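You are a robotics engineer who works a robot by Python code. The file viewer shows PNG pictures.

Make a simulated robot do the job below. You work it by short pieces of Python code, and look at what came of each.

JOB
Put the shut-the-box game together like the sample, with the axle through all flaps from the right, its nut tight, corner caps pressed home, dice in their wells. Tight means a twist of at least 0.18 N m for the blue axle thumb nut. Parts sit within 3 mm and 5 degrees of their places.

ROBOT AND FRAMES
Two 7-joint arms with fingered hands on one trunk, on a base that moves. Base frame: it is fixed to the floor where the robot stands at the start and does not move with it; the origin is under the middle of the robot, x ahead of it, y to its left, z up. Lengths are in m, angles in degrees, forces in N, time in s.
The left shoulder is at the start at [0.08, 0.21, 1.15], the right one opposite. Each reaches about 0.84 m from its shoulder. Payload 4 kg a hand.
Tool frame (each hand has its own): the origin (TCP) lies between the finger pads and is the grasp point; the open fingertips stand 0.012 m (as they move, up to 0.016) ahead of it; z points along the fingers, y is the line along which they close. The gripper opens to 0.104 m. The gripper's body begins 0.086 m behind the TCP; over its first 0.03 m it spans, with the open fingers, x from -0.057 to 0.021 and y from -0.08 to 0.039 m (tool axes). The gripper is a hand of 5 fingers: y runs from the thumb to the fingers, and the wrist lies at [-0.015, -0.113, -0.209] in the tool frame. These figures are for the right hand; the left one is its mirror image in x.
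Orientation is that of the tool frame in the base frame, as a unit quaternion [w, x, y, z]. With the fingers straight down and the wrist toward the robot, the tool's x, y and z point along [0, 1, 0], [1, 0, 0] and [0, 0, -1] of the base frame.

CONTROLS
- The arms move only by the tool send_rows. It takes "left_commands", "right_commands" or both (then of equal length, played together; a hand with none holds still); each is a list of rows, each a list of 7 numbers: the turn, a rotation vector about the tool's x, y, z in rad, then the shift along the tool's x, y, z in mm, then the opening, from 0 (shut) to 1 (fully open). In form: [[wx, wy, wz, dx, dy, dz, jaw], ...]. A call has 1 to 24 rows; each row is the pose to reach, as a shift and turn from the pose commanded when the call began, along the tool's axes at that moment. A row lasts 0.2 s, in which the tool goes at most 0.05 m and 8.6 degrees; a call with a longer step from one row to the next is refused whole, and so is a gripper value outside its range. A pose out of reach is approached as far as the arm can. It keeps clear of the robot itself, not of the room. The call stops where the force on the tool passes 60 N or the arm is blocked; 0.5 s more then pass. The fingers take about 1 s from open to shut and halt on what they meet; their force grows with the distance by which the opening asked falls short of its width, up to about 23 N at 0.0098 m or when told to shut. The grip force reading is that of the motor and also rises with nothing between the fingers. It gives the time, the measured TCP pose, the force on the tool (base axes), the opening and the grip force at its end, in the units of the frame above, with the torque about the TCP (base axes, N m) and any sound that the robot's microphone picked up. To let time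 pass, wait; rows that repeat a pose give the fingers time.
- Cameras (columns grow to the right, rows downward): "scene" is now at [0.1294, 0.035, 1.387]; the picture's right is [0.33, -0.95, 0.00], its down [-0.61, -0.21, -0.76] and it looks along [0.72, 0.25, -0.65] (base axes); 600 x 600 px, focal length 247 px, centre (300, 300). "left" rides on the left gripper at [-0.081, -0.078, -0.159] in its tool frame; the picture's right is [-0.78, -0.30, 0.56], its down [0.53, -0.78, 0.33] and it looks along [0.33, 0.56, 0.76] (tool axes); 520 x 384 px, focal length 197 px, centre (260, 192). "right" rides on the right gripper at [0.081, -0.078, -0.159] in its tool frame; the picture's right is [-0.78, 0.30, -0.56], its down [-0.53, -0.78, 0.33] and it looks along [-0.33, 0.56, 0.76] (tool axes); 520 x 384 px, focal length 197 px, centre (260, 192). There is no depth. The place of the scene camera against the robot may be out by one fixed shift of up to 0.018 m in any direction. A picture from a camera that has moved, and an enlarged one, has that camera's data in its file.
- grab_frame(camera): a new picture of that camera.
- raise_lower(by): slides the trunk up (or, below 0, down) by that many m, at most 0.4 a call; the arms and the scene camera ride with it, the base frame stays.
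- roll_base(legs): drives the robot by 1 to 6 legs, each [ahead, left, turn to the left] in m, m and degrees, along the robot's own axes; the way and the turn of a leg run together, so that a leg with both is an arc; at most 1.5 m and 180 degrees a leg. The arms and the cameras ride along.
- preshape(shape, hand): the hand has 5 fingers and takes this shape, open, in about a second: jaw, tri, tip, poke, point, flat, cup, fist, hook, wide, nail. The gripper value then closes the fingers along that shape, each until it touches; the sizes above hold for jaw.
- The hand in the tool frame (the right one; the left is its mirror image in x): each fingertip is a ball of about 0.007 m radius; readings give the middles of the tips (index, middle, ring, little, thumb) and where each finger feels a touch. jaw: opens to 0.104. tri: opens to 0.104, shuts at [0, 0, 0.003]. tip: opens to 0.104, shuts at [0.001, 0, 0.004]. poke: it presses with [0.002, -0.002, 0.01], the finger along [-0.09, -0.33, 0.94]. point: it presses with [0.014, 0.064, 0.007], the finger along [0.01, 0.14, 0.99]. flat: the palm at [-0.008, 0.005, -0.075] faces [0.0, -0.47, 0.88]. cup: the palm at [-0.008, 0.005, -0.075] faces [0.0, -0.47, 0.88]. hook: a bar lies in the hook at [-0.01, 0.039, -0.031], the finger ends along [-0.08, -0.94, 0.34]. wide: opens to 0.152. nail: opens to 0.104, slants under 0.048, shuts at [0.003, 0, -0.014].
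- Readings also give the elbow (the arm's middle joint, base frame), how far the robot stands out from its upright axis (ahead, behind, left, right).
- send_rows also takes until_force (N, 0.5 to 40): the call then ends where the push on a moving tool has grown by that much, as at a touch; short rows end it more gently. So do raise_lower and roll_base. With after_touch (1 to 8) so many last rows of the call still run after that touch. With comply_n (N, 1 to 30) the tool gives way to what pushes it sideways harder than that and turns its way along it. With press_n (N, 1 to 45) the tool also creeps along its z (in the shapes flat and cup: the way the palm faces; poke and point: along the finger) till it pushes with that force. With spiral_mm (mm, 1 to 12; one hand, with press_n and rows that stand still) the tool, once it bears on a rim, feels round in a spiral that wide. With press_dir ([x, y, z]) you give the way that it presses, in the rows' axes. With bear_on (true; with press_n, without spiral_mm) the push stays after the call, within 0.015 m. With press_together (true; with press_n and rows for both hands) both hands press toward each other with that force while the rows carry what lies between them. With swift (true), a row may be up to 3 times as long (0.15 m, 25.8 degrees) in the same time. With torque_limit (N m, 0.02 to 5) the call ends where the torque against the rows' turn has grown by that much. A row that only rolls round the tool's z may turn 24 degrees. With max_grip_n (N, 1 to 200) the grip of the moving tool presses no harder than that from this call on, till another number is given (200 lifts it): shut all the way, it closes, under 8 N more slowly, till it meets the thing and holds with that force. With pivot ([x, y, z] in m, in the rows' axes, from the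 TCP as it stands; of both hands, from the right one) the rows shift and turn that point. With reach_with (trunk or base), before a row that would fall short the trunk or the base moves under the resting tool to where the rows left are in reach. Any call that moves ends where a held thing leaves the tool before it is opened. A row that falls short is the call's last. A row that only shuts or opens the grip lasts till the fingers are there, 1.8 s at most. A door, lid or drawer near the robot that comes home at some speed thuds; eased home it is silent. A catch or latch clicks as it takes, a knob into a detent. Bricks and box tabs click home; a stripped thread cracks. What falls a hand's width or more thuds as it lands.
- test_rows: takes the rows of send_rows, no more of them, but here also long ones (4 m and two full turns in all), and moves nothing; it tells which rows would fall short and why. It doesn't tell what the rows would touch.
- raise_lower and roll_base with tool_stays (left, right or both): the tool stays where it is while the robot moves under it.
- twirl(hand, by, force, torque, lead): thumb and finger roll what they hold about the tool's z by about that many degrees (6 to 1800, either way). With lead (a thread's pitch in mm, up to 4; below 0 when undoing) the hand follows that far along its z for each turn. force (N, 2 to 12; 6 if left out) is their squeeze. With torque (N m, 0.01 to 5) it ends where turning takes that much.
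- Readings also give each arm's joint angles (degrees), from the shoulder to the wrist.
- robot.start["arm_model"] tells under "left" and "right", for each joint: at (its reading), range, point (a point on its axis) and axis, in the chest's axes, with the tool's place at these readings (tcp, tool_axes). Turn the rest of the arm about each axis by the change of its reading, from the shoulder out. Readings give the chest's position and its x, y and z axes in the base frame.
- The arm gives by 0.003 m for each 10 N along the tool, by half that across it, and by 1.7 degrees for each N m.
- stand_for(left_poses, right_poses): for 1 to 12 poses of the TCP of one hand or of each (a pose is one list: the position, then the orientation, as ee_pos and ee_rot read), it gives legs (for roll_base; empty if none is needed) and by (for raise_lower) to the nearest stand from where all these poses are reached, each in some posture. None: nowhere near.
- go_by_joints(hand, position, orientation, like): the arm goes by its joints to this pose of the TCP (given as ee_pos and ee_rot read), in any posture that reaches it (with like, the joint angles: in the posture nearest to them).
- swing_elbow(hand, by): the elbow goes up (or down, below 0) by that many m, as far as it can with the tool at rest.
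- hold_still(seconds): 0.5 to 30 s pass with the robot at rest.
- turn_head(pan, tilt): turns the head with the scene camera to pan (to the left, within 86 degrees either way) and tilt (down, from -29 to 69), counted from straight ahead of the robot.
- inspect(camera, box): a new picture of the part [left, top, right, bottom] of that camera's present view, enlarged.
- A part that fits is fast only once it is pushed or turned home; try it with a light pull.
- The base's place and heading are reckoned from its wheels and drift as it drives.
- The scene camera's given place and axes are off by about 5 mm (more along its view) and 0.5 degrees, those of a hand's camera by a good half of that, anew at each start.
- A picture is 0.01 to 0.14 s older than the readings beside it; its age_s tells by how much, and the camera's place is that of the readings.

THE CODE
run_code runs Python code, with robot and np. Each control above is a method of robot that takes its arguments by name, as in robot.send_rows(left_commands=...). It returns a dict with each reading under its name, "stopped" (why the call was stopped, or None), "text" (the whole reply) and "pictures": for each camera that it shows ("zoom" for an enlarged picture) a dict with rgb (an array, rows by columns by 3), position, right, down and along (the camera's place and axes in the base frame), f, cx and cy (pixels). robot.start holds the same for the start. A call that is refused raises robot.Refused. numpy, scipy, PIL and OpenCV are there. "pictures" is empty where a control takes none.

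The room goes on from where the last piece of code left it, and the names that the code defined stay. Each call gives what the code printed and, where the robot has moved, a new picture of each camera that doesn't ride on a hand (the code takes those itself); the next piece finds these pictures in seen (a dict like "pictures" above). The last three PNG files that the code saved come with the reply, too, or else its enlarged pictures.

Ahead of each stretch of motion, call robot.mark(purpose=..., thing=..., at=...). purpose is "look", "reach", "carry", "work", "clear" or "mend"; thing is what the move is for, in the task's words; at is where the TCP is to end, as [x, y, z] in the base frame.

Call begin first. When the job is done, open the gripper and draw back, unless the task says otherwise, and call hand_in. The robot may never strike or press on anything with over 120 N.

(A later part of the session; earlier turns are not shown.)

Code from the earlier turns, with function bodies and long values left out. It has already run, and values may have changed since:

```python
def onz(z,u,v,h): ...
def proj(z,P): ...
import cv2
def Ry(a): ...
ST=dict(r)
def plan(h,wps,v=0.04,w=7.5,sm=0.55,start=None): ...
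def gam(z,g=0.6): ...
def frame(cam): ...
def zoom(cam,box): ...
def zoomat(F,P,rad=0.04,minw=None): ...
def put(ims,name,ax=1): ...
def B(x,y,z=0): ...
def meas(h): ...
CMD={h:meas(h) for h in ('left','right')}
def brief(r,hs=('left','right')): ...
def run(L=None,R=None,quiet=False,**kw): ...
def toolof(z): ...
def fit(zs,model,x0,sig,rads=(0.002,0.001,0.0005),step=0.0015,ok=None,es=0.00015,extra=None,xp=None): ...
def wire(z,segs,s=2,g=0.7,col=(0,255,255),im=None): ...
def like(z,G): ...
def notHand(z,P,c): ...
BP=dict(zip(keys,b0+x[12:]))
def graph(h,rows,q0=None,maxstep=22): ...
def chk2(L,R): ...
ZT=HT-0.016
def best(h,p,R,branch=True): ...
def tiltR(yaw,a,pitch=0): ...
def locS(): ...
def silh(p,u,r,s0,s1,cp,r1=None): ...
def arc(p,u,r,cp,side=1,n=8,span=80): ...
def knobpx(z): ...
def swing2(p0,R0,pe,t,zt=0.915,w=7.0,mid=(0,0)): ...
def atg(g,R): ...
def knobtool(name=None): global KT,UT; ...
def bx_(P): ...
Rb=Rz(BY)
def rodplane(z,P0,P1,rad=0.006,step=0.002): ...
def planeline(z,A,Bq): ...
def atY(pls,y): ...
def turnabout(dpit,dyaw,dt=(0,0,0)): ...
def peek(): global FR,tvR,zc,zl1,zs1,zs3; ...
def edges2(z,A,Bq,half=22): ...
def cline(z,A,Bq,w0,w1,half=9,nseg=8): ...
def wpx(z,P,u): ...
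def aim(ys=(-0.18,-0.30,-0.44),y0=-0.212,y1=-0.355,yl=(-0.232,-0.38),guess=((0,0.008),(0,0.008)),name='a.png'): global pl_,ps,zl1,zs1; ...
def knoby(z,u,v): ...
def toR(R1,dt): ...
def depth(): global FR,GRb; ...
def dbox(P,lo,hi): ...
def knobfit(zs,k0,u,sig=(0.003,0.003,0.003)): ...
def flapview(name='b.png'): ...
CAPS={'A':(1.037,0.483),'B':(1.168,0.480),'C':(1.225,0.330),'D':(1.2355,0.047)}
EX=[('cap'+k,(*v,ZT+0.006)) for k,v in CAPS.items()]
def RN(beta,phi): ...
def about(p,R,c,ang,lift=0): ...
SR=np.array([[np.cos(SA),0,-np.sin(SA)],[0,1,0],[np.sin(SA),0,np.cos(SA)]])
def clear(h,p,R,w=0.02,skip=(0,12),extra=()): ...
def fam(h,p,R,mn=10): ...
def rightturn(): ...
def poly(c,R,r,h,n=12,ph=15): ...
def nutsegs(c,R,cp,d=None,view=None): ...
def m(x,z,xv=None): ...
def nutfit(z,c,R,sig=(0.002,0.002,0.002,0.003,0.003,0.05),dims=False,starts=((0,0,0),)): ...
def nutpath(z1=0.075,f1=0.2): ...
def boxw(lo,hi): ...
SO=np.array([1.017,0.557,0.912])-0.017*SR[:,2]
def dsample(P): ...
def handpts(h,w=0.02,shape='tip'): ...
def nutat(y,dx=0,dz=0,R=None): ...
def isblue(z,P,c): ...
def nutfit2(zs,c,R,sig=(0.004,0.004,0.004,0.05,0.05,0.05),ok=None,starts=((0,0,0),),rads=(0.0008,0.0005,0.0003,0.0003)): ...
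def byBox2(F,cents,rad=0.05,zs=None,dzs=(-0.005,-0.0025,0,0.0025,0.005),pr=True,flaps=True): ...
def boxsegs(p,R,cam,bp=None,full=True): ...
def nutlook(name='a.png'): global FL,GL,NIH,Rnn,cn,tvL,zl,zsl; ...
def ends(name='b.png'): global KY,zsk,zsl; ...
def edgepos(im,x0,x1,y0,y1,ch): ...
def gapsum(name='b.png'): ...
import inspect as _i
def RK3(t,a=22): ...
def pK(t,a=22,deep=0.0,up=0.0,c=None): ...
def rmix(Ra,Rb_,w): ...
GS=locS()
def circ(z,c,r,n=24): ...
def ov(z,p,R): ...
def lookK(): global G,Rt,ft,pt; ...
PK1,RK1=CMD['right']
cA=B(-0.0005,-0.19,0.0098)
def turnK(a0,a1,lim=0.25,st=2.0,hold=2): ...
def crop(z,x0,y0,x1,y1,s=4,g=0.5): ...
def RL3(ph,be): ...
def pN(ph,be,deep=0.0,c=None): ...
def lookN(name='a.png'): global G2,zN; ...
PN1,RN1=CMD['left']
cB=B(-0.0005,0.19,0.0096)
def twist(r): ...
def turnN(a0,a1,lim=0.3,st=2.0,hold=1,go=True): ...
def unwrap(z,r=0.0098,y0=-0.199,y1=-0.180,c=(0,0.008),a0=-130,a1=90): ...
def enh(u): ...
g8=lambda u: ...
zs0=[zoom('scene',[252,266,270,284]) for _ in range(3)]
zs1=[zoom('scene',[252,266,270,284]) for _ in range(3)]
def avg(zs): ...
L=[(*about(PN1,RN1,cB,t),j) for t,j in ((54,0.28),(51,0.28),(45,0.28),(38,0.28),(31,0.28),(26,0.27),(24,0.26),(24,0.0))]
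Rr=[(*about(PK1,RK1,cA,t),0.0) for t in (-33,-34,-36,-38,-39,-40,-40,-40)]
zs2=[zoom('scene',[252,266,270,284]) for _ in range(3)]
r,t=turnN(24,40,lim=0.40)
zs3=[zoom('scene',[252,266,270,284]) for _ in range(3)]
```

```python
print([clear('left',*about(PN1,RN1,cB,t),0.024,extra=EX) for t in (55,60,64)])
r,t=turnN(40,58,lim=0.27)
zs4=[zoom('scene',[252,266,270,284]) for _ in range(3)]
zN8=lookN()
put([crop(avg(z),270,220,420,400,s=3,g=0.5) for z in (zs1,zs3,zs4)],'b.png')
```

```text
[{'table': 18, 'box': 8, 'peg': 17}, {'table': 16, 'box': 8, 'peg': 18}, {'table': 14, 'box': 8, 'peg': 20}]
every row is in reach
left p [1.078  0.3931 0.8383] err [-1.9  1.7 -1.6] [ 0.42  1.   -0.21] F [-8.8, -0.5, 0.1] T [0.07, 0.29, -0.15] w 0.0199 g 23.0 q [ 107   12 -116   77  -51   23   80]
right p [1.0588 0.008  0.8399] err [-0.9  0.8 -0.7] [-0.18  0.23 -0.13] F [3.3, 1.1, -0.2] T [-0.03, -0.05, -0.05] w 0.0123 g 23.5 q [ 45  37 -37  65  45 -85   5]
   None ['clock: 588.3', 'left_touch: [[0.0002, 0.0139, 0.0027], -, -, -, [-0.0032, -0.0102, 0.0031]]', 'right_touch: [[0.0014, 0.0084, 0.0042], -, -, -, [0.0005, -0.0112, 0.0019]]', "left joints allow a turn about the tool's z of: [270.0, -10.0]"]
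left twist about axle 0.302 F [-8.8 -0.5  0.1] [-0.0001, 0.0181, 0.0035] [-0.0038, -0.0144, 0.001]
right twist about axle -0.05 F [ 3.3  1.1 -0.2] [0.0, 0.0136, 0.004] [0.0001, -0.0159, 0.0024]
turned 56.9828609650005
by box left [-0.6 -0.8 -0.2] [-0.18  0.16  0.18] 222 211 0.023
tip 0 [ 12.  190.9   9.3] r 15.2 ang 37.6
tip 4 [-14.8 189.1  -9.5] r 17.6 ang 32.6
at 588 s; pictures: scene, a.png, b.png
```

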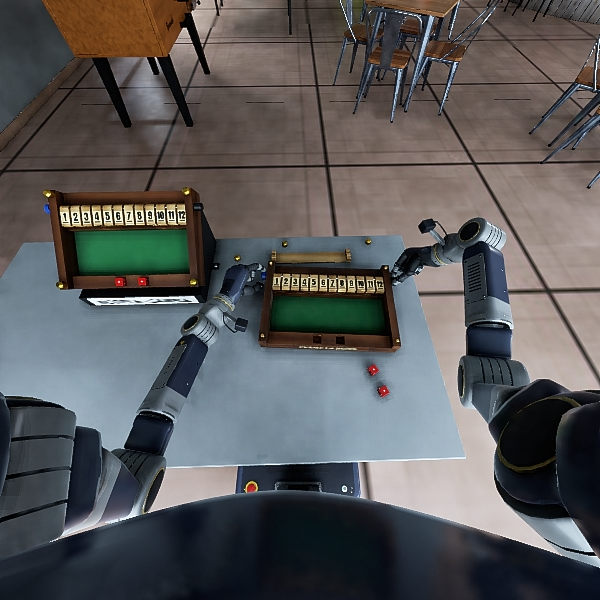

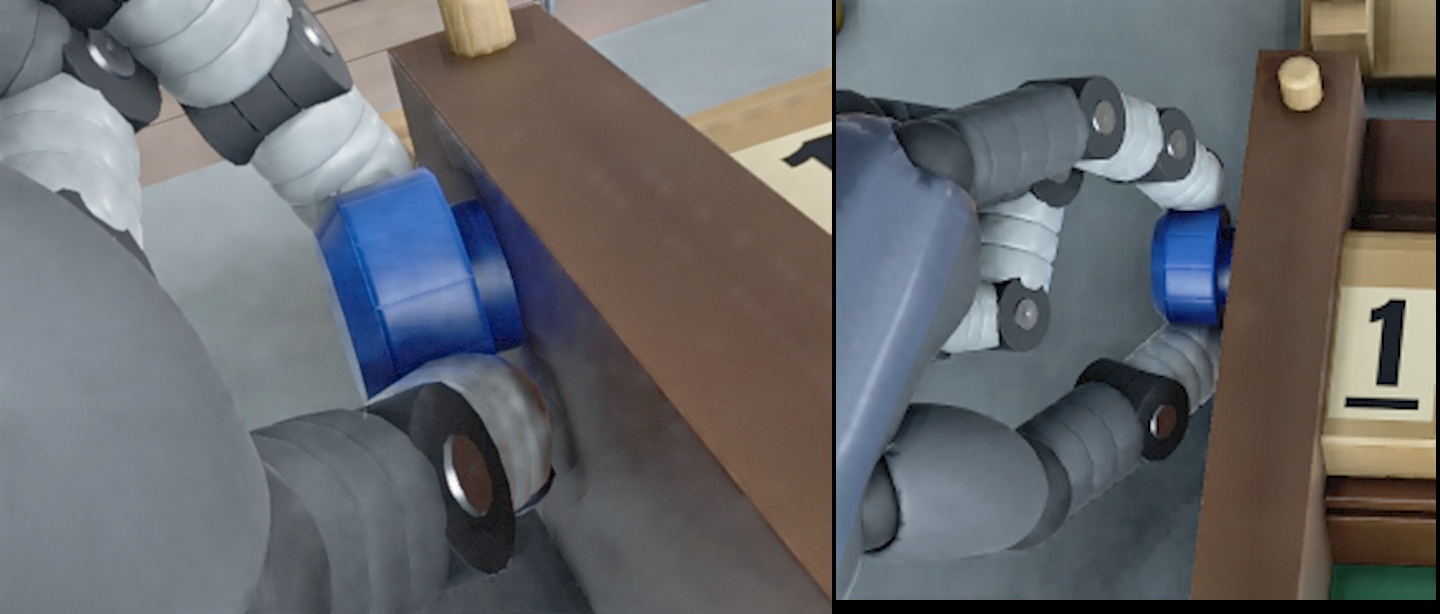

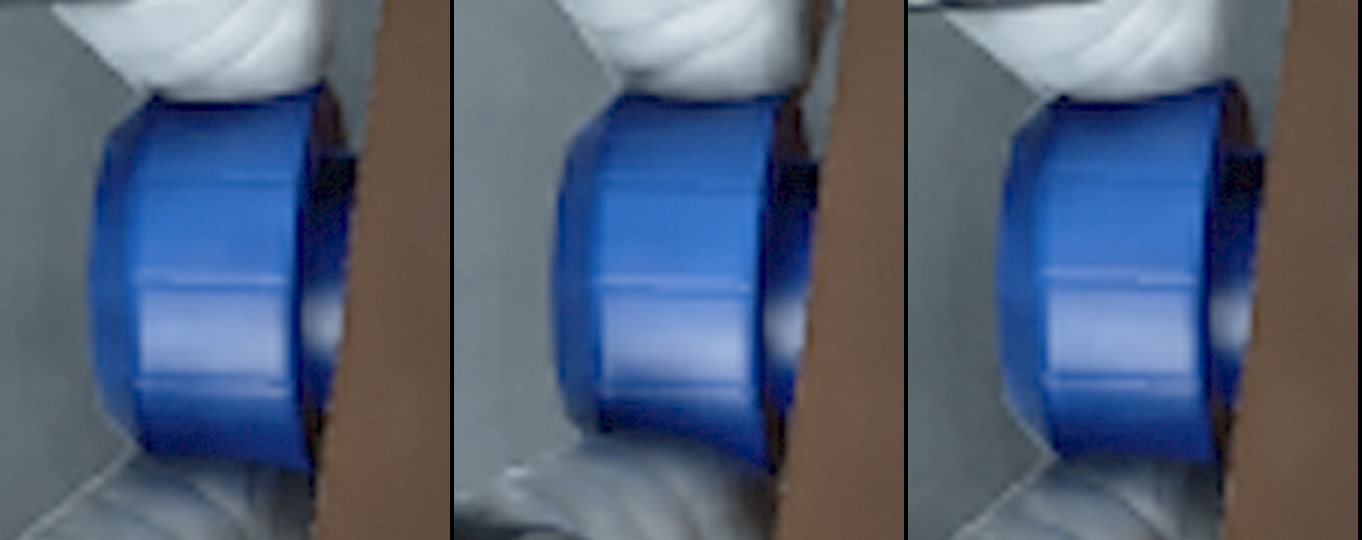

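```python
r,t=turnN(58,64,lim=0.10,st=1.5,hold=0)
zs5=[zoom('scene',[252,266,270,284]) for _ in range(3)]
zN9=lookN()
put([crop(avg(z),270,220,420,400,s=3,g=0.5) for z in (zs1,zs4,zs5)],'b.png')
```

```text
every row is in reach
left p [1.0805 0.393  0.8397] err [ 0.6  1.6 -0.1] [ 0.41  0.7  -0.12] F [-0.4, -1.8, 0.2] T [0.04, 0.29, -0.07] w 0.0203 g 22.7 q [ 108   10 -116   73  -38   30   64]
right p [1.0587 0.0078 0.8398] err [-1.   0.6 -0.8] [-0.4   0.29  0.02] F [0.2, 1.4, 0.2] T [-0.06, 0.01, -0.07] w 0.0123 g 22.9 q [ 45  37 -37  65  45 -85   5]
   None ['clock: 589.6', 'left_touch: [[-0.0005, 0.0137, 0.0036], -, -, -, [-0.0025, -0.0101, 0.0031]]', 'right_touch: [[0.0007, 0.0092, 0.0044], -, -, -, [0.0002, -0.0106, 0.0028]]', "left joints allow a turn about the tool's z of: [260.0, -10.0]"]
left twist about axle 0.292 F [-0.4 -1.8  0.2] [-0.0001, 0.0181, 0.0035] [-0.0021, -0.0138, 0.0018]
right twist about axle 0.007 F [0.2 1.4 0.2] [0.0011, 0.0121, 0.004] [0.0001, -0.0159, 0.0024]
turned 63.27780985458706
by box left [-3.2 -2.1 -0.3] [0.01 0.19 0.65] 176 173 0.035
tip 0 [ 10.4 190.9  11. ] r 15.2 ang 46.6
tip 4 [-12.7 190.  -11.1] r 16.9 ang 41.1
at 590 s; pictures: scene, a.png, b.png
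```

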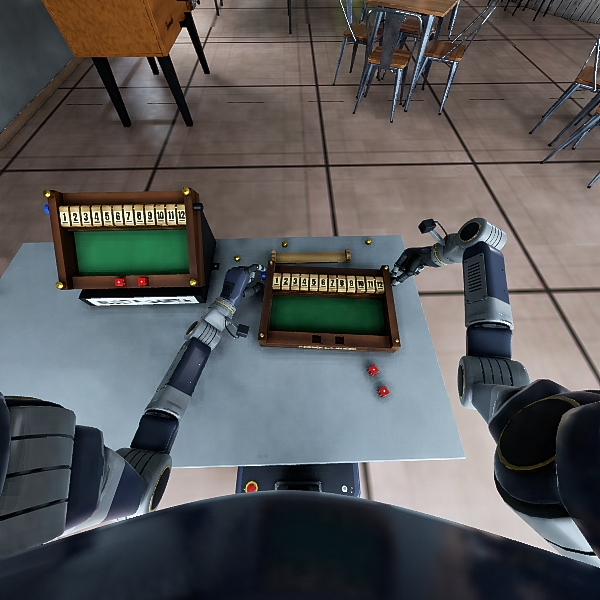

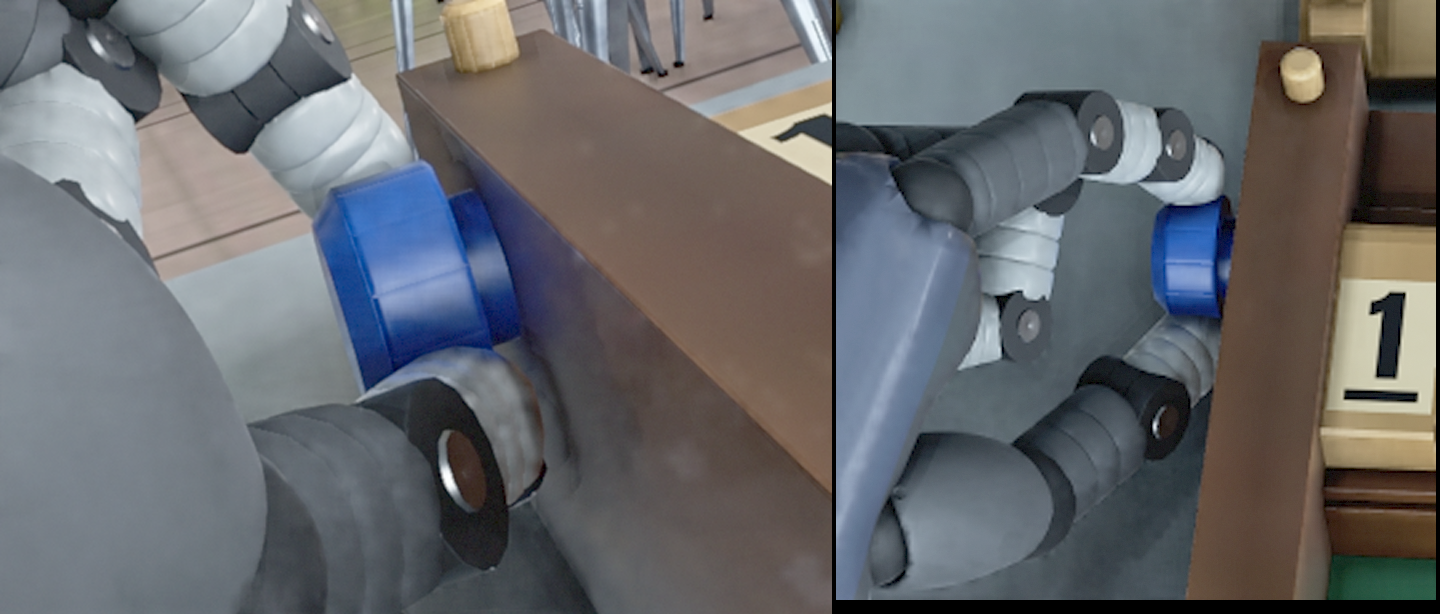

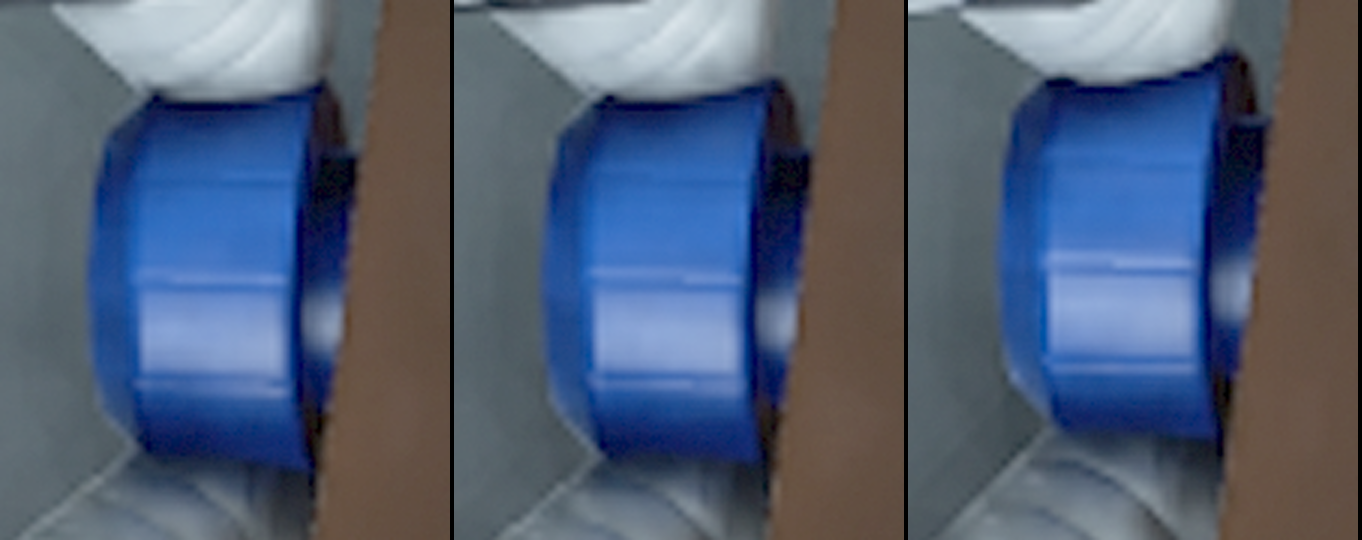

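```python
print(CAPS)
FS=frame('scene')
zz=[zoomat(FS,np.array(c),0.02,minw=24) for k,c in EX]
put([cv2.resize(gam(z,0.7),(390,390)) for z in zz],'a.png')
```

```text
{'A': (1.037, 0.483), 'B': (1.168, 0.48), 'C': (1.225, 0.33), 'D': (1.2355, 0.047)}
at 590 s; pictures: a.png
```

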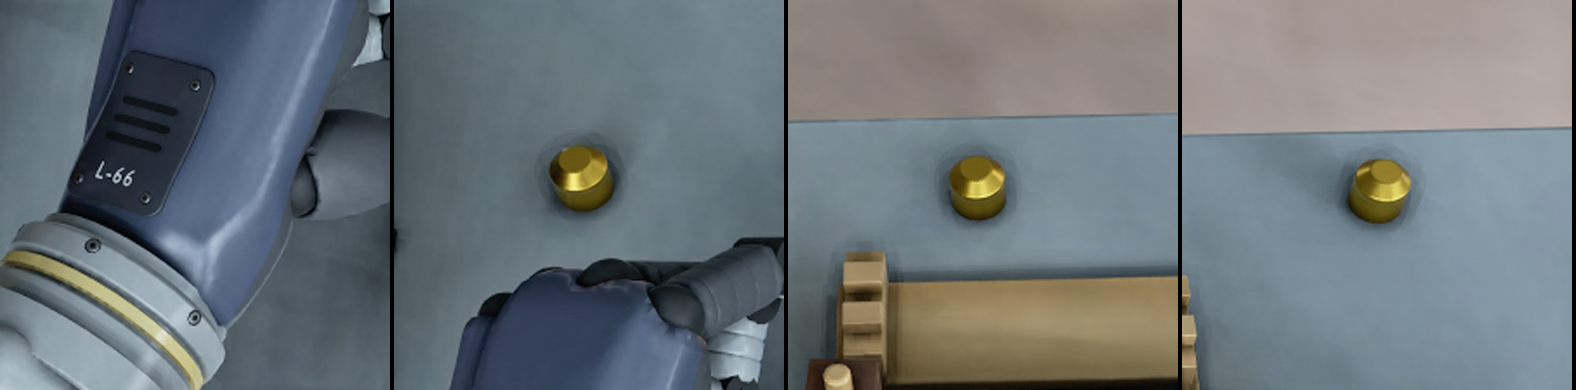

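```python
GS_old=GS
FS=frame('scene');print(FS['position'],GS['position'],GS['p0'] if 'p0' in GS else None)
Gn=locS()
z_rest=zoom('scene',[262,228,312,278]);z_w=zoom('scene',[303,318,353,368]);z_d=zoom('scene',[353,355,403,405]);z_s=zoom('scene',[106,258,156,308])
put([gam(z_rest,0.7),gam(z_w,0.55)],'a.png');put([gam(z_d,0.7),gam(z_s,0.7)],'b.png');print(BP)
```

```text
[0.6706 0.2914 1.4512] [0.6712 0.2892 1.4505] [0.6579 0.2977 1.4558]
by box scene [-1.3 -5.5  0.1] [0.05 0.03 0.77] 1244 1003 0.06
{'pitch': 0.027, 'rib': np.float64(0.0038679251684335648), 'zr': np.float64(0.003778803151795147), 'xf': np.float64(-0.044689396339186845), 'xb': np.float64(0.008589947235266586), 'zb': np.float64(0.007355750607258893), 'rw': np.float64(0.004628530915009681), 'xl': np.float64(-0.05174581063353391), 'zf': np.float64(-0.018824601327384623), 'xr': np.float64(0.04265175095631338), 'yi': np.float64(0.16018848443703615), 'yo': np.float64(0.17993673728907167), 'zw': np.float64(0.021680600024466843), 'xfr': np.float64(-0.206603338108661)}
at 590 s; pictures: a.png, b.png
```

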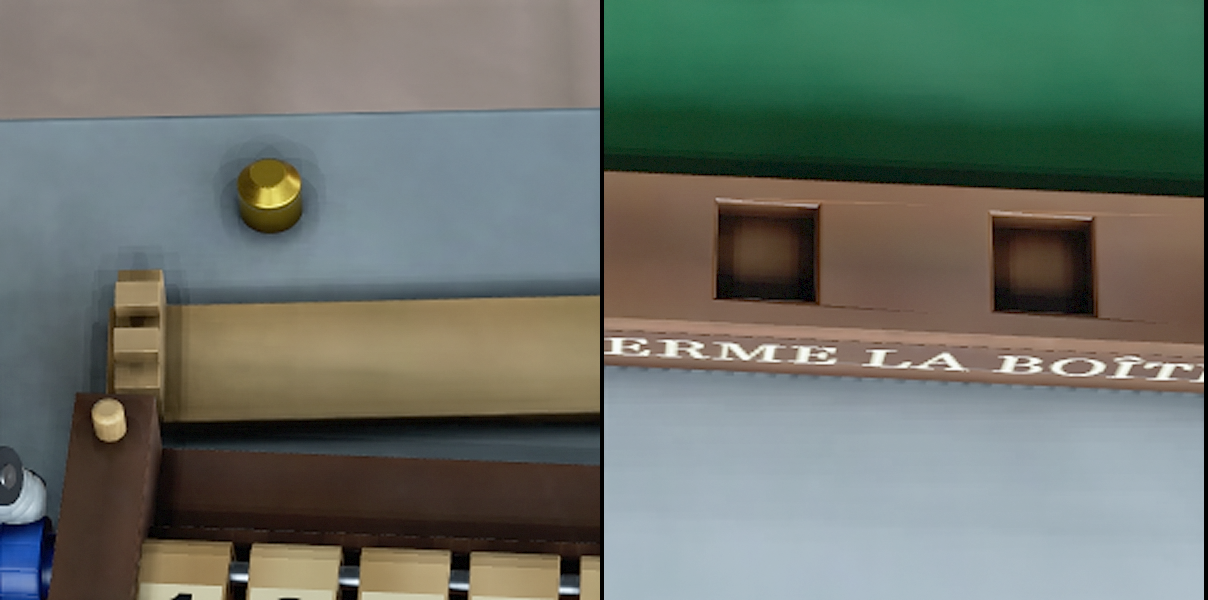

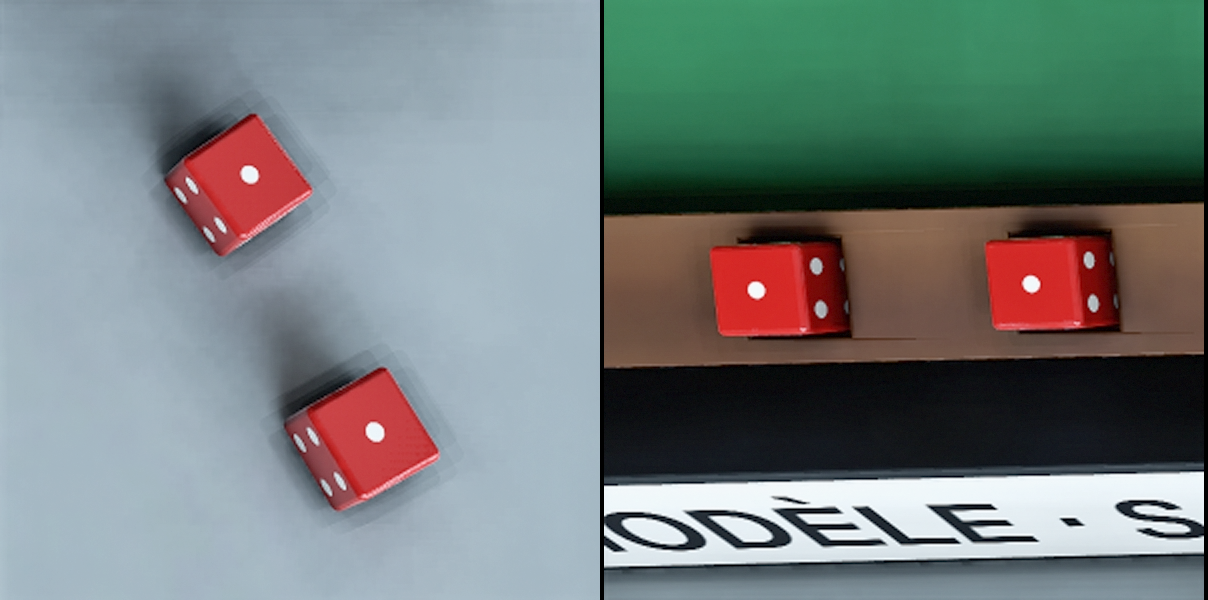

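```python
print('plate far',onz(z_rest,170,305,ZT+0.006),onz(z_rest,595,297,ZT+0.006),'near',onz(z_rest,170,422,ZT+0.006))
for h in (0.02,0.025,0.03): print(h,'comb top far',onz(z_rest,118,271,ZT+h),onz(z_rest,163,270,ZT+h))
def capsegs(c,cp,u=np.array([0,0,1.]),full=True):
    S=silh(c,u,0.009,0.001,0.0115,cp)+arc(c+0.012*u,u,0.009,cp,1,span=70)+arc(c+0.017*u,u,0.0048,cp,1,span=85)+arc(c+0.017*u,u,0.0048,cp,-1,span=85)
    if full: S+=arc(c+0.0003*u,u,0.009,cp,1,span=75)+arc(c+0.012*u,u,0.009,cp,-1,span=80)
    return S
def capfit(zs,c0,sig=(0.003,0.003,0.0005),ok=None,pr=True):
    m=lambda x,z,xv=None:capsegs(c0+x,z['position'])
    x,inf=fit(zs,m,np.zeros(3),sig,rads=(0.003,0.0015,0.0007,0.0004),step=0.0008,ok=ok)
    if pr: print('cap',(c0+x).round(4),(x*1000).round(1),inf['n'],inf['inl'],inf['med'])
    return c0+x,[wire(z,m(x,z),s=1) for z in zs]
CP={k:np.r_[v,ZT] for k,v in CAPS.items()};ims=[]
for k,z in zip('BCD',zz[1:]):
    CP[k],im=capfit([z],CP[k]);ims+=[im[0][150:450,150:450]]
put([cv2.resize(i,None,fx=1.7,fy=1.7) for i in ims],'a.png')
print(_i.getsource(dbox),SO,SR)
```

```text
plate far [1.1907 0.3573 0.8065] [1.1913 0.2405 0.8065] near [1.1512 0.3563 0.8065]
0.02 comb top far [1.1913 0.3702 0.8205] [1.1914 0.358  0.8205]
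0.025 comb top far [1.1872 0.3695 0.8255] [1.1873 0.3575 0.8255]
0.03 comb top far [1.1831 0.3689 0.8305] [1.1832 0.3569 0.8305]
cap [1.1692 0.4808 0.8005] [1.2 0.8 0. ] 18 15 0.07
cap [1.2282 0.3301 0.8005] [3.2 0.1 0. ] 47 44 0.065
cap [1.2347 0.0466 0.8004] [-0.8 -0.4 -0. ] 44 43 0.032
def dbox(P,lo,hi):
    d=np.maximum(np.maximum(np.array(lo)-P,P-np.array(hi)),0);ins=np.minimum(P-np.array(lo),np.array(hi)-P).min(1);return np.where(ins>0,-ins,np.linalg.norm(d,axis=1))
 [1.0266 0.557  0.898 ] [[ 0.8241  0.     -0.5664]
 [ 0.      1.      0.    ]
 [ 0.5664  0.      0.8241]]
at 590 s; pictures: a.png
```

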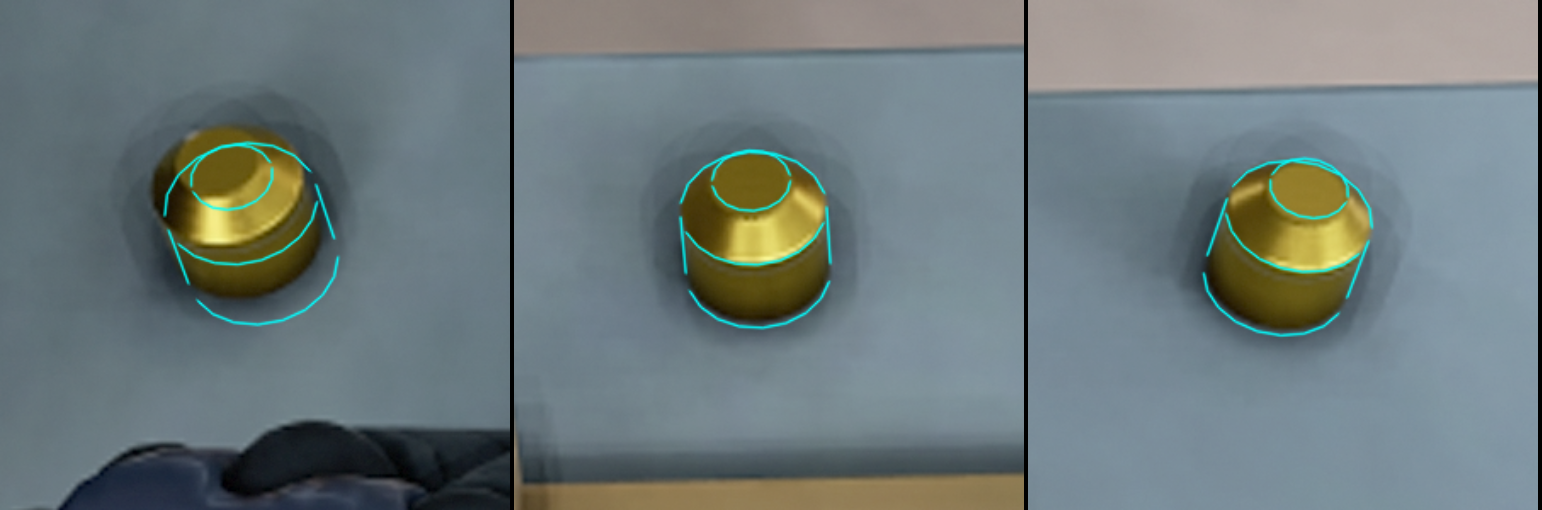

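```python
def goldc(z,c0,rad=0.016):
    im=z['rgb'].astype(float);m=(im[...,0]>1.6*im[...,2]+6)&(im[...,1]>1.3*im[...,2]+3)&(im[...,1]>0.62*im[...,0])
    c=proj(z,c0+[0,0,0.008]);rp=rad*z['f']/((c0-z['position'])@z['along']);yy,xx=np.mgrid[:m.shape[0],:m.shape[1]]
    m&=np.hypot(xx-c[0],yy-c[1])<rp*1.2
    n,lab,stt,cen=cv2.connectedComponentsWithStats(cv2.morphologyEx(m.astype(np.uint8),cv2.MORPH_CLOSE,np.ones((7,7),np.uint8)))
    k=1+np.argmax(stt[1:,4]);P=onz(z,cen[k][0]+.5,cen[k][1]+.5,c0[2]+0.0075);return np.r_[P[:2],c0[2]]
def capsegs(c,cp,u=np.array([0,0,1.]),full=True):
    S=silh(c,u,0.009,0.001,0.0105,cp)+arc(c+0.0113*u,u,0.009,cp,1,span=70)+arc(c+0.016*u,u,0.005,cp,1,span=85)+arc(c+0.016*u,u,0.005,cp,-1,span=85)
    if full: S+=arc(c+0.0003*u,u,0.009,cp,1,span=75)+arc(c+0.0113*u,u,0.009,cp,-1,span=80)
    return S
ims=[]
for k,z in zip('BCD',zz[1:]):
    c0=goldc(z,np.r_[CAPS[k],ZT]);print(c0.round(4));CP[k],im=capfit([z],c0);ims+=[im[0][150:450,150:450]]
put([cv2.resize(i,None,fx=1.7,fy=1.7) for i in ims],'a.png')
DICE=[np.array([0.79,0.105,ZT+0.01]),np.array([0.745,0.085,ZT+0.01])]
OBST={}
def clr(h,p,R,w=0.02,skip=(0,12),ex=()):
    d=clear(h,p,R,w,skip,extra=[(k,v) for k,v in OBST.items() if k not in ex])
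    H=handpts(h,w);P=p+H[:,:3]@R.T
    v=min((dbox(P,lo,hi)-H[:,3]).min() for lo,hi in (((1.151,0.356,0.8),(1.192,0.371,0.829)),((1.151,0.118,0.8),(1.192,0.137,0.829)),((1.151,0.118,0.8),(1.192,0.371,0.807))))
    if v<0.03: d['rest']=round(v*1000)
    return d
for k in 'ABCD': OBST[k]=CP[k]+[0,0,0.006]
HG=0.009
def capgrip(h,c,yaw,a):
    R=tiltR(yaw,a,0);return c+[0,0,HG]-R@np.array([0,0,0.0038]),R
PEG={'RL':(0.033,0.170),'RR':(0.033,-0.170),'FL':(-0.197,0.170),'FR':(-0.197,-0.170)}
for h,k in (('left','A'),('left','B'),('left','C'),('right','C'),('right','D')):
    for a in (-15,0,15):
        s=''
        for yaw in (-60,-40,-20,0,20,40,60):
            p,R=capgrip(h,CP[k],yaw,a);b=best(h,p,R,False);d=clr(h,p,R,0.03,ex=(k,));d.pop('table',0)
            s+=f' | {yaw}: {b[0] if b else None} {d}'
        print(h,k,a,s)
```

```text
[1.1715 0.4825 0.8005]
cap [1.1727 0.4831 0.8004] [ 1.2  0.6 -0.1] 57 54 0.072
[1.2276 0.33   0.8005]
cap [1.2289 0.3301 0.8004] [ 1.3  0.1 -0.1] 59 58 0.07
[1.234  0.0468 0.8005]
cap [1.2354 0.0463 0.8004] [ 1.3 -0.5 -0. ] 64 63 0.068
left A -15  | -60: 53 {'sample': -23} | -40: 47 {'sample': -19} | -20: 48 {'sample': -22} | 0: 53 {'sample': -15} | 20: 37 {'sample': -18} | 40: 48 {'sample': 0} | 60: 41 {'sample': 17}
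left A 0  | -60: 47 {'sample': -7} | -40: 46 {'sample': 1} | -20: 51 {'sample': 3} | 0: 51 {'sample': 6} | 20: 49 {'sample': 2} | 40: 43 {'sample': 4} | 60: 40 {'sample': 15}
left A 15  | -60: 46 {'sample': 13} | -40: 52 {'sample': 28} | -20: 50 {'sample': 29} | 0: 50 {'sample': 25} | 20: 45 {'sample': 25} | 40: 42 {'sample': 23} | 60: 47 {'sample': 25}
left B -15  | -60: None {'sample': -60} | -40: 31 {'sample': -48} | -20: 49 {'sample': -32} | 0: 60 {'sample': -26} | 20: 66 {'sample': -8} | 40: 66 {'sample': 9} | 60: 60 {'sample': 7}
left B 0  | -60: 36 {'sample': -38} | -40: 50 {'sample': -24} | -20: 59 {'sample': -5} | 0: 63 {'sample': 6} | 20: 62 {'sample': 14} | 40: 55 {'sample': 15} | 60: 44 {'sample': 15}
left B 15  | -60: 55 {'sample': -16} | -40: 62 {'sample': 7} | -20: 64 {'sample': 28} | 0: 61 {} | 20: 53 {} | 40: 39 {'sample': 30} | 60: 16 {'sample': 25}
left C -15  | -60: None {'sample': 18, 'rest': 15} | -40: None {'sample': 20, 'rest': 6} | -20: 26 {'rest': 6} | 0: 38 {'rest': 8} | 20: 40 {'rest': 8} | 40: 34 {'rest': 10} | 60: 15 {'rest': 8}
left C 0  | -60: None {'rest': 12} | -40: 24 {'rest': 5} | -20: 33 {'rest': 8} | 0: 34 {'rest': 8} | 20: 26 {'rest': 9} | 40: None {'rest': 12} | 60: None {'rest': 18}
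left C 15  | -60: 31 {'rest': 9} | -40: 36 {'rest': 4} | -20: 34 {'rest': 8} | 0: 22 {'rest': 8} | 20: None {'rest': 9} | 40: None {'rest': 13} | 60: None {'rest': 20}
right C -15  | -60: None {'sample': 28, 'rest': 15} | -40: None {'rest': 6} | -20: None {'sample': 26, 'rest': 6} | 0: None {'rest': 8} | 20: 13 {'rest': 8} | 40: 21 {'rest': 10} | 60: 16 {'rest': 15}
right C 0  | -60: None {'rest': 12} | -40: None {'rest': 5} | -20: None {'rest': 8} | 0: 14 {'rest': 8} | 20: 17 {'rest': 9} | 40: 5 {'rest': 12} | 60: None {'rest': 18}
right C 15  | -60: None {'rest': 9} | -40: 10 {'rest': 4} | -20: 25 {'rest': 8} | 0: 25 {'rest': 8} | 20: 11 {'rest': 9} | 40: None {'rest': 13} | 60: None {'rest': 20}
right D -15  | -60: None {} | -40: None {} | -20: 28 {} | 0: 38 {} | 20: 41 {} | 40: 35 {} | 60: 20 {}
right D 0  | -60: 13 {} | -40: 31 {} | -20: 38 {} | 0: 38 {} | 20: 30 {} | 40: 8 {} | 60: None {}
right D 15  | -60: 38 {} | -40: 44 {} | -20: 42 {} | 0: 31 {} | 20: 3 {} | 40: None {} | 60: None {}
at 590 s; pictures: a.png
```

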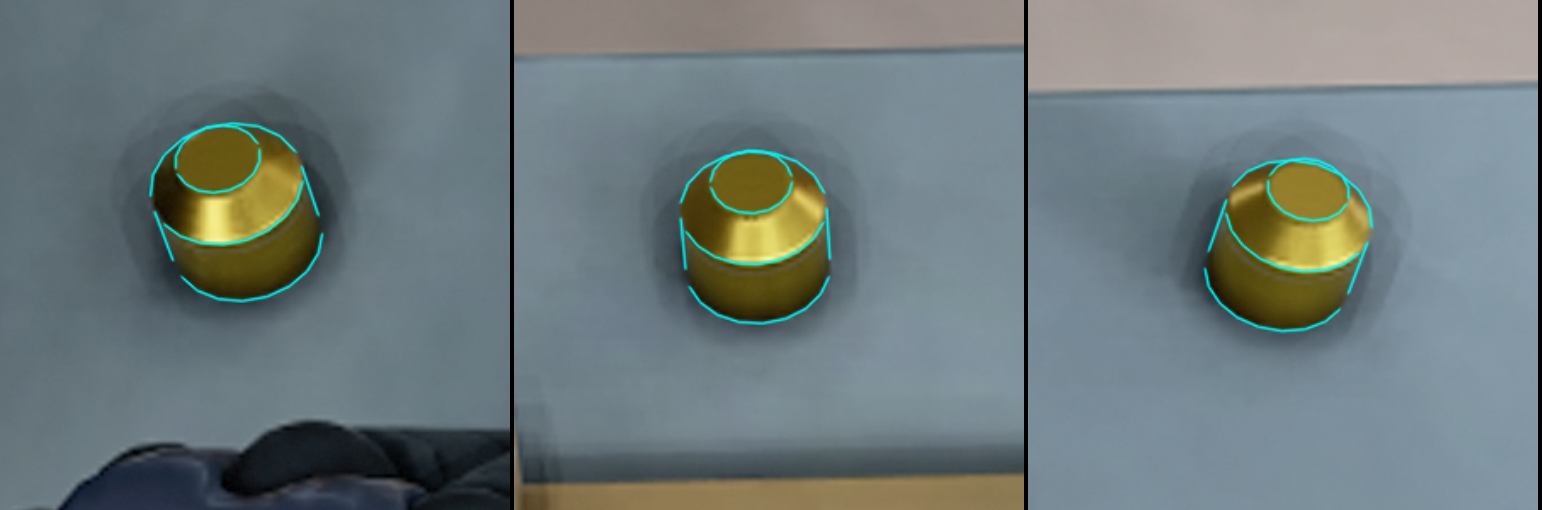

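```python
for h,k in (('left','RL'),('left','FL'),('left','RR'),('left','FR'),('right','RR'),('right','FR')):
    for a in (-15,0,15):
        s=''
        for yaw in (-90,-60,-40,-20,0,20,40,60,90):
            p,R=capgrip(h,B(*PEG[k],0.022),yaw,a);b=best(h,p,R,False);d=clr(h,p,R,0.03);d.pop('peg',0);d.pop('box',0)
            s+=f' | {yaw}: {b[0] if b else None} {d if d else ""}'
        print(h,k,a,s)
for h in ('left','right'):
  for nm,c in (('d1',DICE[0]),('d2',DICE[1]),('wL',B(-0.185,0.027,0.01)),('wR',B(-0.185,-0.027,0.01))):
    s=''
    for yaw in range(-150,181,30):
        R=tiltR(yaw,0,0);b=best(h,c+[0,0,0.006],R,False);s+=f' | {yaw}: {b[0] if b else None}'
    print(h,nm,s)
```

```text
left RL -15  | -90: 19 {'sample': 20} | -60: 51  | -40: 64  | -20: 65  | 0: 60 {'rest': 30} | 20: 52  | 40: 48  | 60: 44  | 90: 48 
left RL 0  | -90: 48  | -60: 62  | -40: 64  | -20: 59  | 0: 51 {'rest': 30} | 20: 49  | 40: 46  | 60: 48  | 90: 34 
left RL 15  | -90: 62  | -60: 64  | -40: 59  | -20: 52  | 0: 50 {'rest': 30} | 20: 48  | 40: 50  | 60: 35  | 90: None 
left FL -15  | -90: 45  | -60: 35  | -40: 31  | -20: 25  | 0: 22  | 20: 23  | 40: 28  | 60: 34  | 90: 24 
left FL 0  | -90: 39  | -60: 29  | -40: 24  | -20: 23  | 0: 24  | 20: 29  | 40: 34  | 60: 26  | 90: 21 
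left FL 15  | -90: 30  | -60: 23  | -40: 23  | -20: 25  | 0: 31  | 20: 33  | 40: 28  | 60: 21  | 90: 27 
left RR -15  | -90: None  | -60: None  | -40: 21  | -20: 30  | 0: 28  | 20: 11  | 40: None  | 60: None  | 90: None 
left RR 0  | -90: None  | -60: 14  | -40: 22  | -20: 17  | 0: None  | 20: None  | 40: None  | 60: None  | 90: None 
left RR 15  | -90: 16  | -60: 24  | -40: 15  | -20: None  | 0: None  | 20: None  | 40: None  | 60: None  | 90: None 
left FR -15  | -90: 57  | -60: 65  | -40: 59  | -20: 48  | 0: 38  | 20: 32  | 40: 27  | 60: 22  | 90: None 
left FR 0  | -90: 65  | -60: 57  | -40: 49  | -20: 40  | 0: 34  | 20: 29  | 40: 24  | 60: None  | 90: None 
left FR 15  | -90: 62  | -60: 49  | -40: 41  | -20: 34  | 0: 30  | 20: 13  | 40: None  | 60: None  | 90: None 
right RR -15  | -90: 40  | -60: 56  | -40: 58  | -20: 57  | 0: 58  | 20: 52  | 40: 51  | 60: 49  | 90: 53 
right RR 0  | -90: 50  | -60: 58  | -40: 58  | -20: 58  | 0: 51  | 20: 51  | 40: 50  | 60: 53  | 90: 41 
right RR 15  | -90: 55  | -60: 55  | -40: 55  | -20: 51  | 0: 51  | 20: 50  | 40: 53  | 60: 40  | 90: 4 
right FR -15  | -90: 34  | -60: 32  | -40: 26  | -20: 21  | 0: 18  | 20: 18  | 40: 21  | 60: 27  | 90: 28 
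right FR 0  | -90: 27  | -60: 24  | -40: 20  | -20: 18  | 0: 19  | 20: 23  | 40: 29  | 60: 32  | 90: 25 
right FR 15  | -90: 27  | -60: 19  | -40: 18  | -20: 20  | 0: 25  | 20: 32  | 40: 31  | 60: 26  | 90: 33 
left d1  | -150: 53 | -120: 60 | -90: 59 | -60: 53 | -30: 39 | 0: 31 | 30: 26 | 60: 22 | 90: 20 | 120: 12 | 150: 22 | 180: 39
left d2  | -150: 55 | -120: 61 | -90: 59 | -60: 50 | -30: 37 | 0: 29 | 30: 25 | 60: 20 | 90: 13 | 120: 7 | 150: 22 | 180: 42
left wL  | -150: 44 | -120: 52 | -90: 50 | -60: 42 | -30: 40 | 0: 42 | 30: 31 | 60: 23 | 90: 22 | 120: 24 | 150: 25 | 180: 34
left wR  | -150: 45 | -120: 55 | -90: 56 | -60: 48 | -30: 44 | 0: 37 | 30: 28 | 60: 22 | 90: 25 | 120: 19 | 150: 22 | 180: 32
right d1  | -150: 26 | -120: 20 | -90: 26 | -60: 28 | -30: 22 | 0: 15 | 30: 23 | 60: 28 | 90: 30 | 120: 24 | 150: 30 | 180: 26
right d2  | -150: 20 | -120: 21 | -90: 23 | -60: 24 | -30: 14 | 0: 6 | 30: 22 | 60: 26 | 90: 27 | 120: 23 | 150: 24 | 180: 22
right wL  | -150: 27 | -120: 28 | -90: 22 | -60: 27 | -30: 37 | 0: 31 | 30: 29 | 60: 34 | 90: 44 | 120: 44 | 150: 39 | 180: 31
right wR  | -150: 27 | -120: 29 | -90: 22 | -60: 31 | -30: 32 | 0: 26 | 30: 26 | 60: 33 | 90: 38 | 120: 43 | 150: 37 | 180: 30
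at 590 s; pictures: none, as the robot has not moved
```

```python
def minclr(h,rows,ex=(),w=None,skip=(0,12)):
    out={}
    for i,(p,R,j) in enumerate(rows):
        for k,v in clr(h,p,R,max(j*0.104,0.018) if w is None else w,skip,ex).items():
            if k not in out or v<out[k][0]: out[k]=(v,i)
    return out
def gchk(h,rows):
    g=graph(h,rows,np.array(ST[h+'_joint angles']));return None if g is None else (round(g[0]),g[1][-1].round().astype(int).tolist())
UP=np.array([0,0,1.])
pl,Rl=CMD['left'];pr_,Rr_=CMD['right']
pB,RB=capgrip('left',CP['B'],0,15);pD,RDd=capgrip('right',CP['D'],-15,0)
dl=Rb@Ry(-49)@UP;dr=Rb@Ry(25)@UP
L=[(pl,Rl,0.30)]+plan('left',[(pl+dl*0.018+[0,0.003,0],Rl,0.32,0.01),(pl+[-0.005,0.012,0.05],rmix(Rl,RB,0.35),0.32),(pB+[-0.02,-0.02,0.07],rmix(Rl,RB,0.85),0.32),(pB+UP*0.022,RB,0.32)],v=0.03,w=7,start=(pl,Rl,0.30))
Rr=[(pr_,Rr_,0.27)]+plan('right',[(pr_+dr*0.018+[0,-0.002,0],Rr_,0.30,0.01),(pr_+[0.03,-0.012,0.06],rmix(Rr_,RDd,0.3),0.32),(pD+[-0.02,-0.005,0.07],rmix(Rr_,RDd,0.9),0.32),(pD+UP*0.022,RDd,0.32)],v=0.025,w=5,start=(pr_,Rr_,0.27))
print(len(L),len(Rr),minclr('left',L,('B',)),minclr('right',Rr,('D',)));print(chk2(L,Rr)[0]);print(gchk('left',L),gchk('right',Rr))
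```

```text
15 14 {'table': (12, 0), 'box': (8, 0), 'peg': (20, 0), 'sample': (29, 12)} {'table': (25, 0), 'box': (7, 0), 'peg': (13, 0)}
every row is in reach
(10, [30, 52, -80, 66, 15, -63, 43]) (36, [26, 64, -87, 45, 40, -46, 50])
at 590 s; pictures: scene
```

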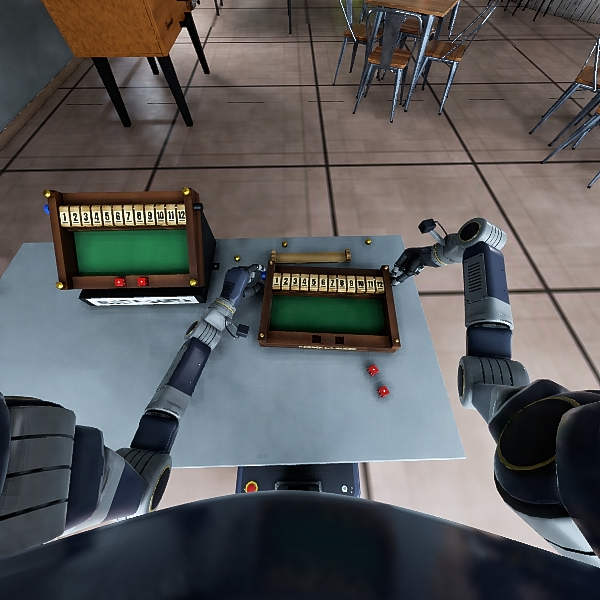

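```python
robot.mark(purpose='clear',thing='axle knob and blue thumb nut',at=[float(x) for x in L[3][0]])
r=run(L=L[:1],R=Rr[:1],quiet=True,max_grip_n=8)
robot.mark(purpose='reach',thing='corner caps',at=[float(x) for x in pB])
r=run(L=L[1:],R=Rr[1:],quiet=True);brief(r)
print(r['left_fingertips'],r['right_fingertips'])
GS=locS();gapsum('c.png')
FS=frame('scene')
def caplook(h,k,name=None,FS=None):
    F=frame(h);z=zoomat(F,CP[k]+[0,0,0.008],0.022);zs=like(z,F)
    c0=goldc(zs,CP[k]);c,im=capfit([zs],c0,sig=(0.003,0.003,0.002),ok=notHand)
    pt,Rt=toolof(F);pm,Rm=meas(h);print(h,'cap in tool',(Rt.T@(c-pt)*1000).round(1),'tool by cam',pt.round(4),'FK',pm.round(4))
    return c,F,zs,im[0]
cB_,FB,zB,iB=caplook('left','B');cD_,FD,zD_,iD=caplook('right','D')
put([cv2.resize(i,None,fx=1.5,fy=1.5) for i in (iB,iD)],'a.png')
```

```text
left p [1.1717 0.483  0.835 ] err [-1.   0.9 -0.1] [0.03 0.2  0.35] F [-0.6, 0.6, 0.1] T [0.0, 0.0, 0.01] w 0.035 g 0.0 q [ 30  55 -85  68  18 -64  47]
right p [1.2343 0.0486 0.8359] err [-1.1  2.3  0.7] [-0.46  0.22  0.05] F [0.3, 0.3, -0.4] T [0.0, 0.0, 0.04] w 0.0336 g 0.0 q [ 19  49 -45  46  13 -54  32]
   None ['clock: 594.3', "left joints allow a turn about the tool's z of: [90.0, -80.0]", "right joints allow a turn about the tool's z of: [50.0, -60.0]"]
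[[0.0, 0.0231, 0.0039], [0.008, -0.0035, -0.0471], [0.0256, -0.0064, -0.0556], [0.0368, -0.0083, -0.0615], [0.0005, -0.0238, 0.0014]] [[0.0011, 0.0229, 0.0046], [-0.0093, -0.0045, -0.047], [-0.025, -0.007, -0.0549], [-0.036, -0.0078, -0.0622], [-0.0007, -0.0239, 0.0036]]
by box scene [-1.8 -6.9  0. ] [0.06 0.04 0.95] 1257 1001 0.062
knob 293.7 wall 166.2 nut 1196.6 wall 1320.1 sum mm 39.36
cap [1.1753 0.4862 0.7982] [ 2.6  4.1 -2.2] 63 61 0.079
left cap in tool [-7.2  2.  37. ] tool by cam [1.1734 0.4835 0.8358] FK [1.1717 0.483  0.835 ]
cap [1.2344 0.048  0.8006] [ 0.1 -0.5  0.1] 26 25 0.036
right cap in tool [-0.7 -0.7 35.2] tool by cam [1.2354 0.0488 0.8358] FK [1.2343 0.0486 0.8359]
at 594 s; pictures: scene, c.png, a.png
```

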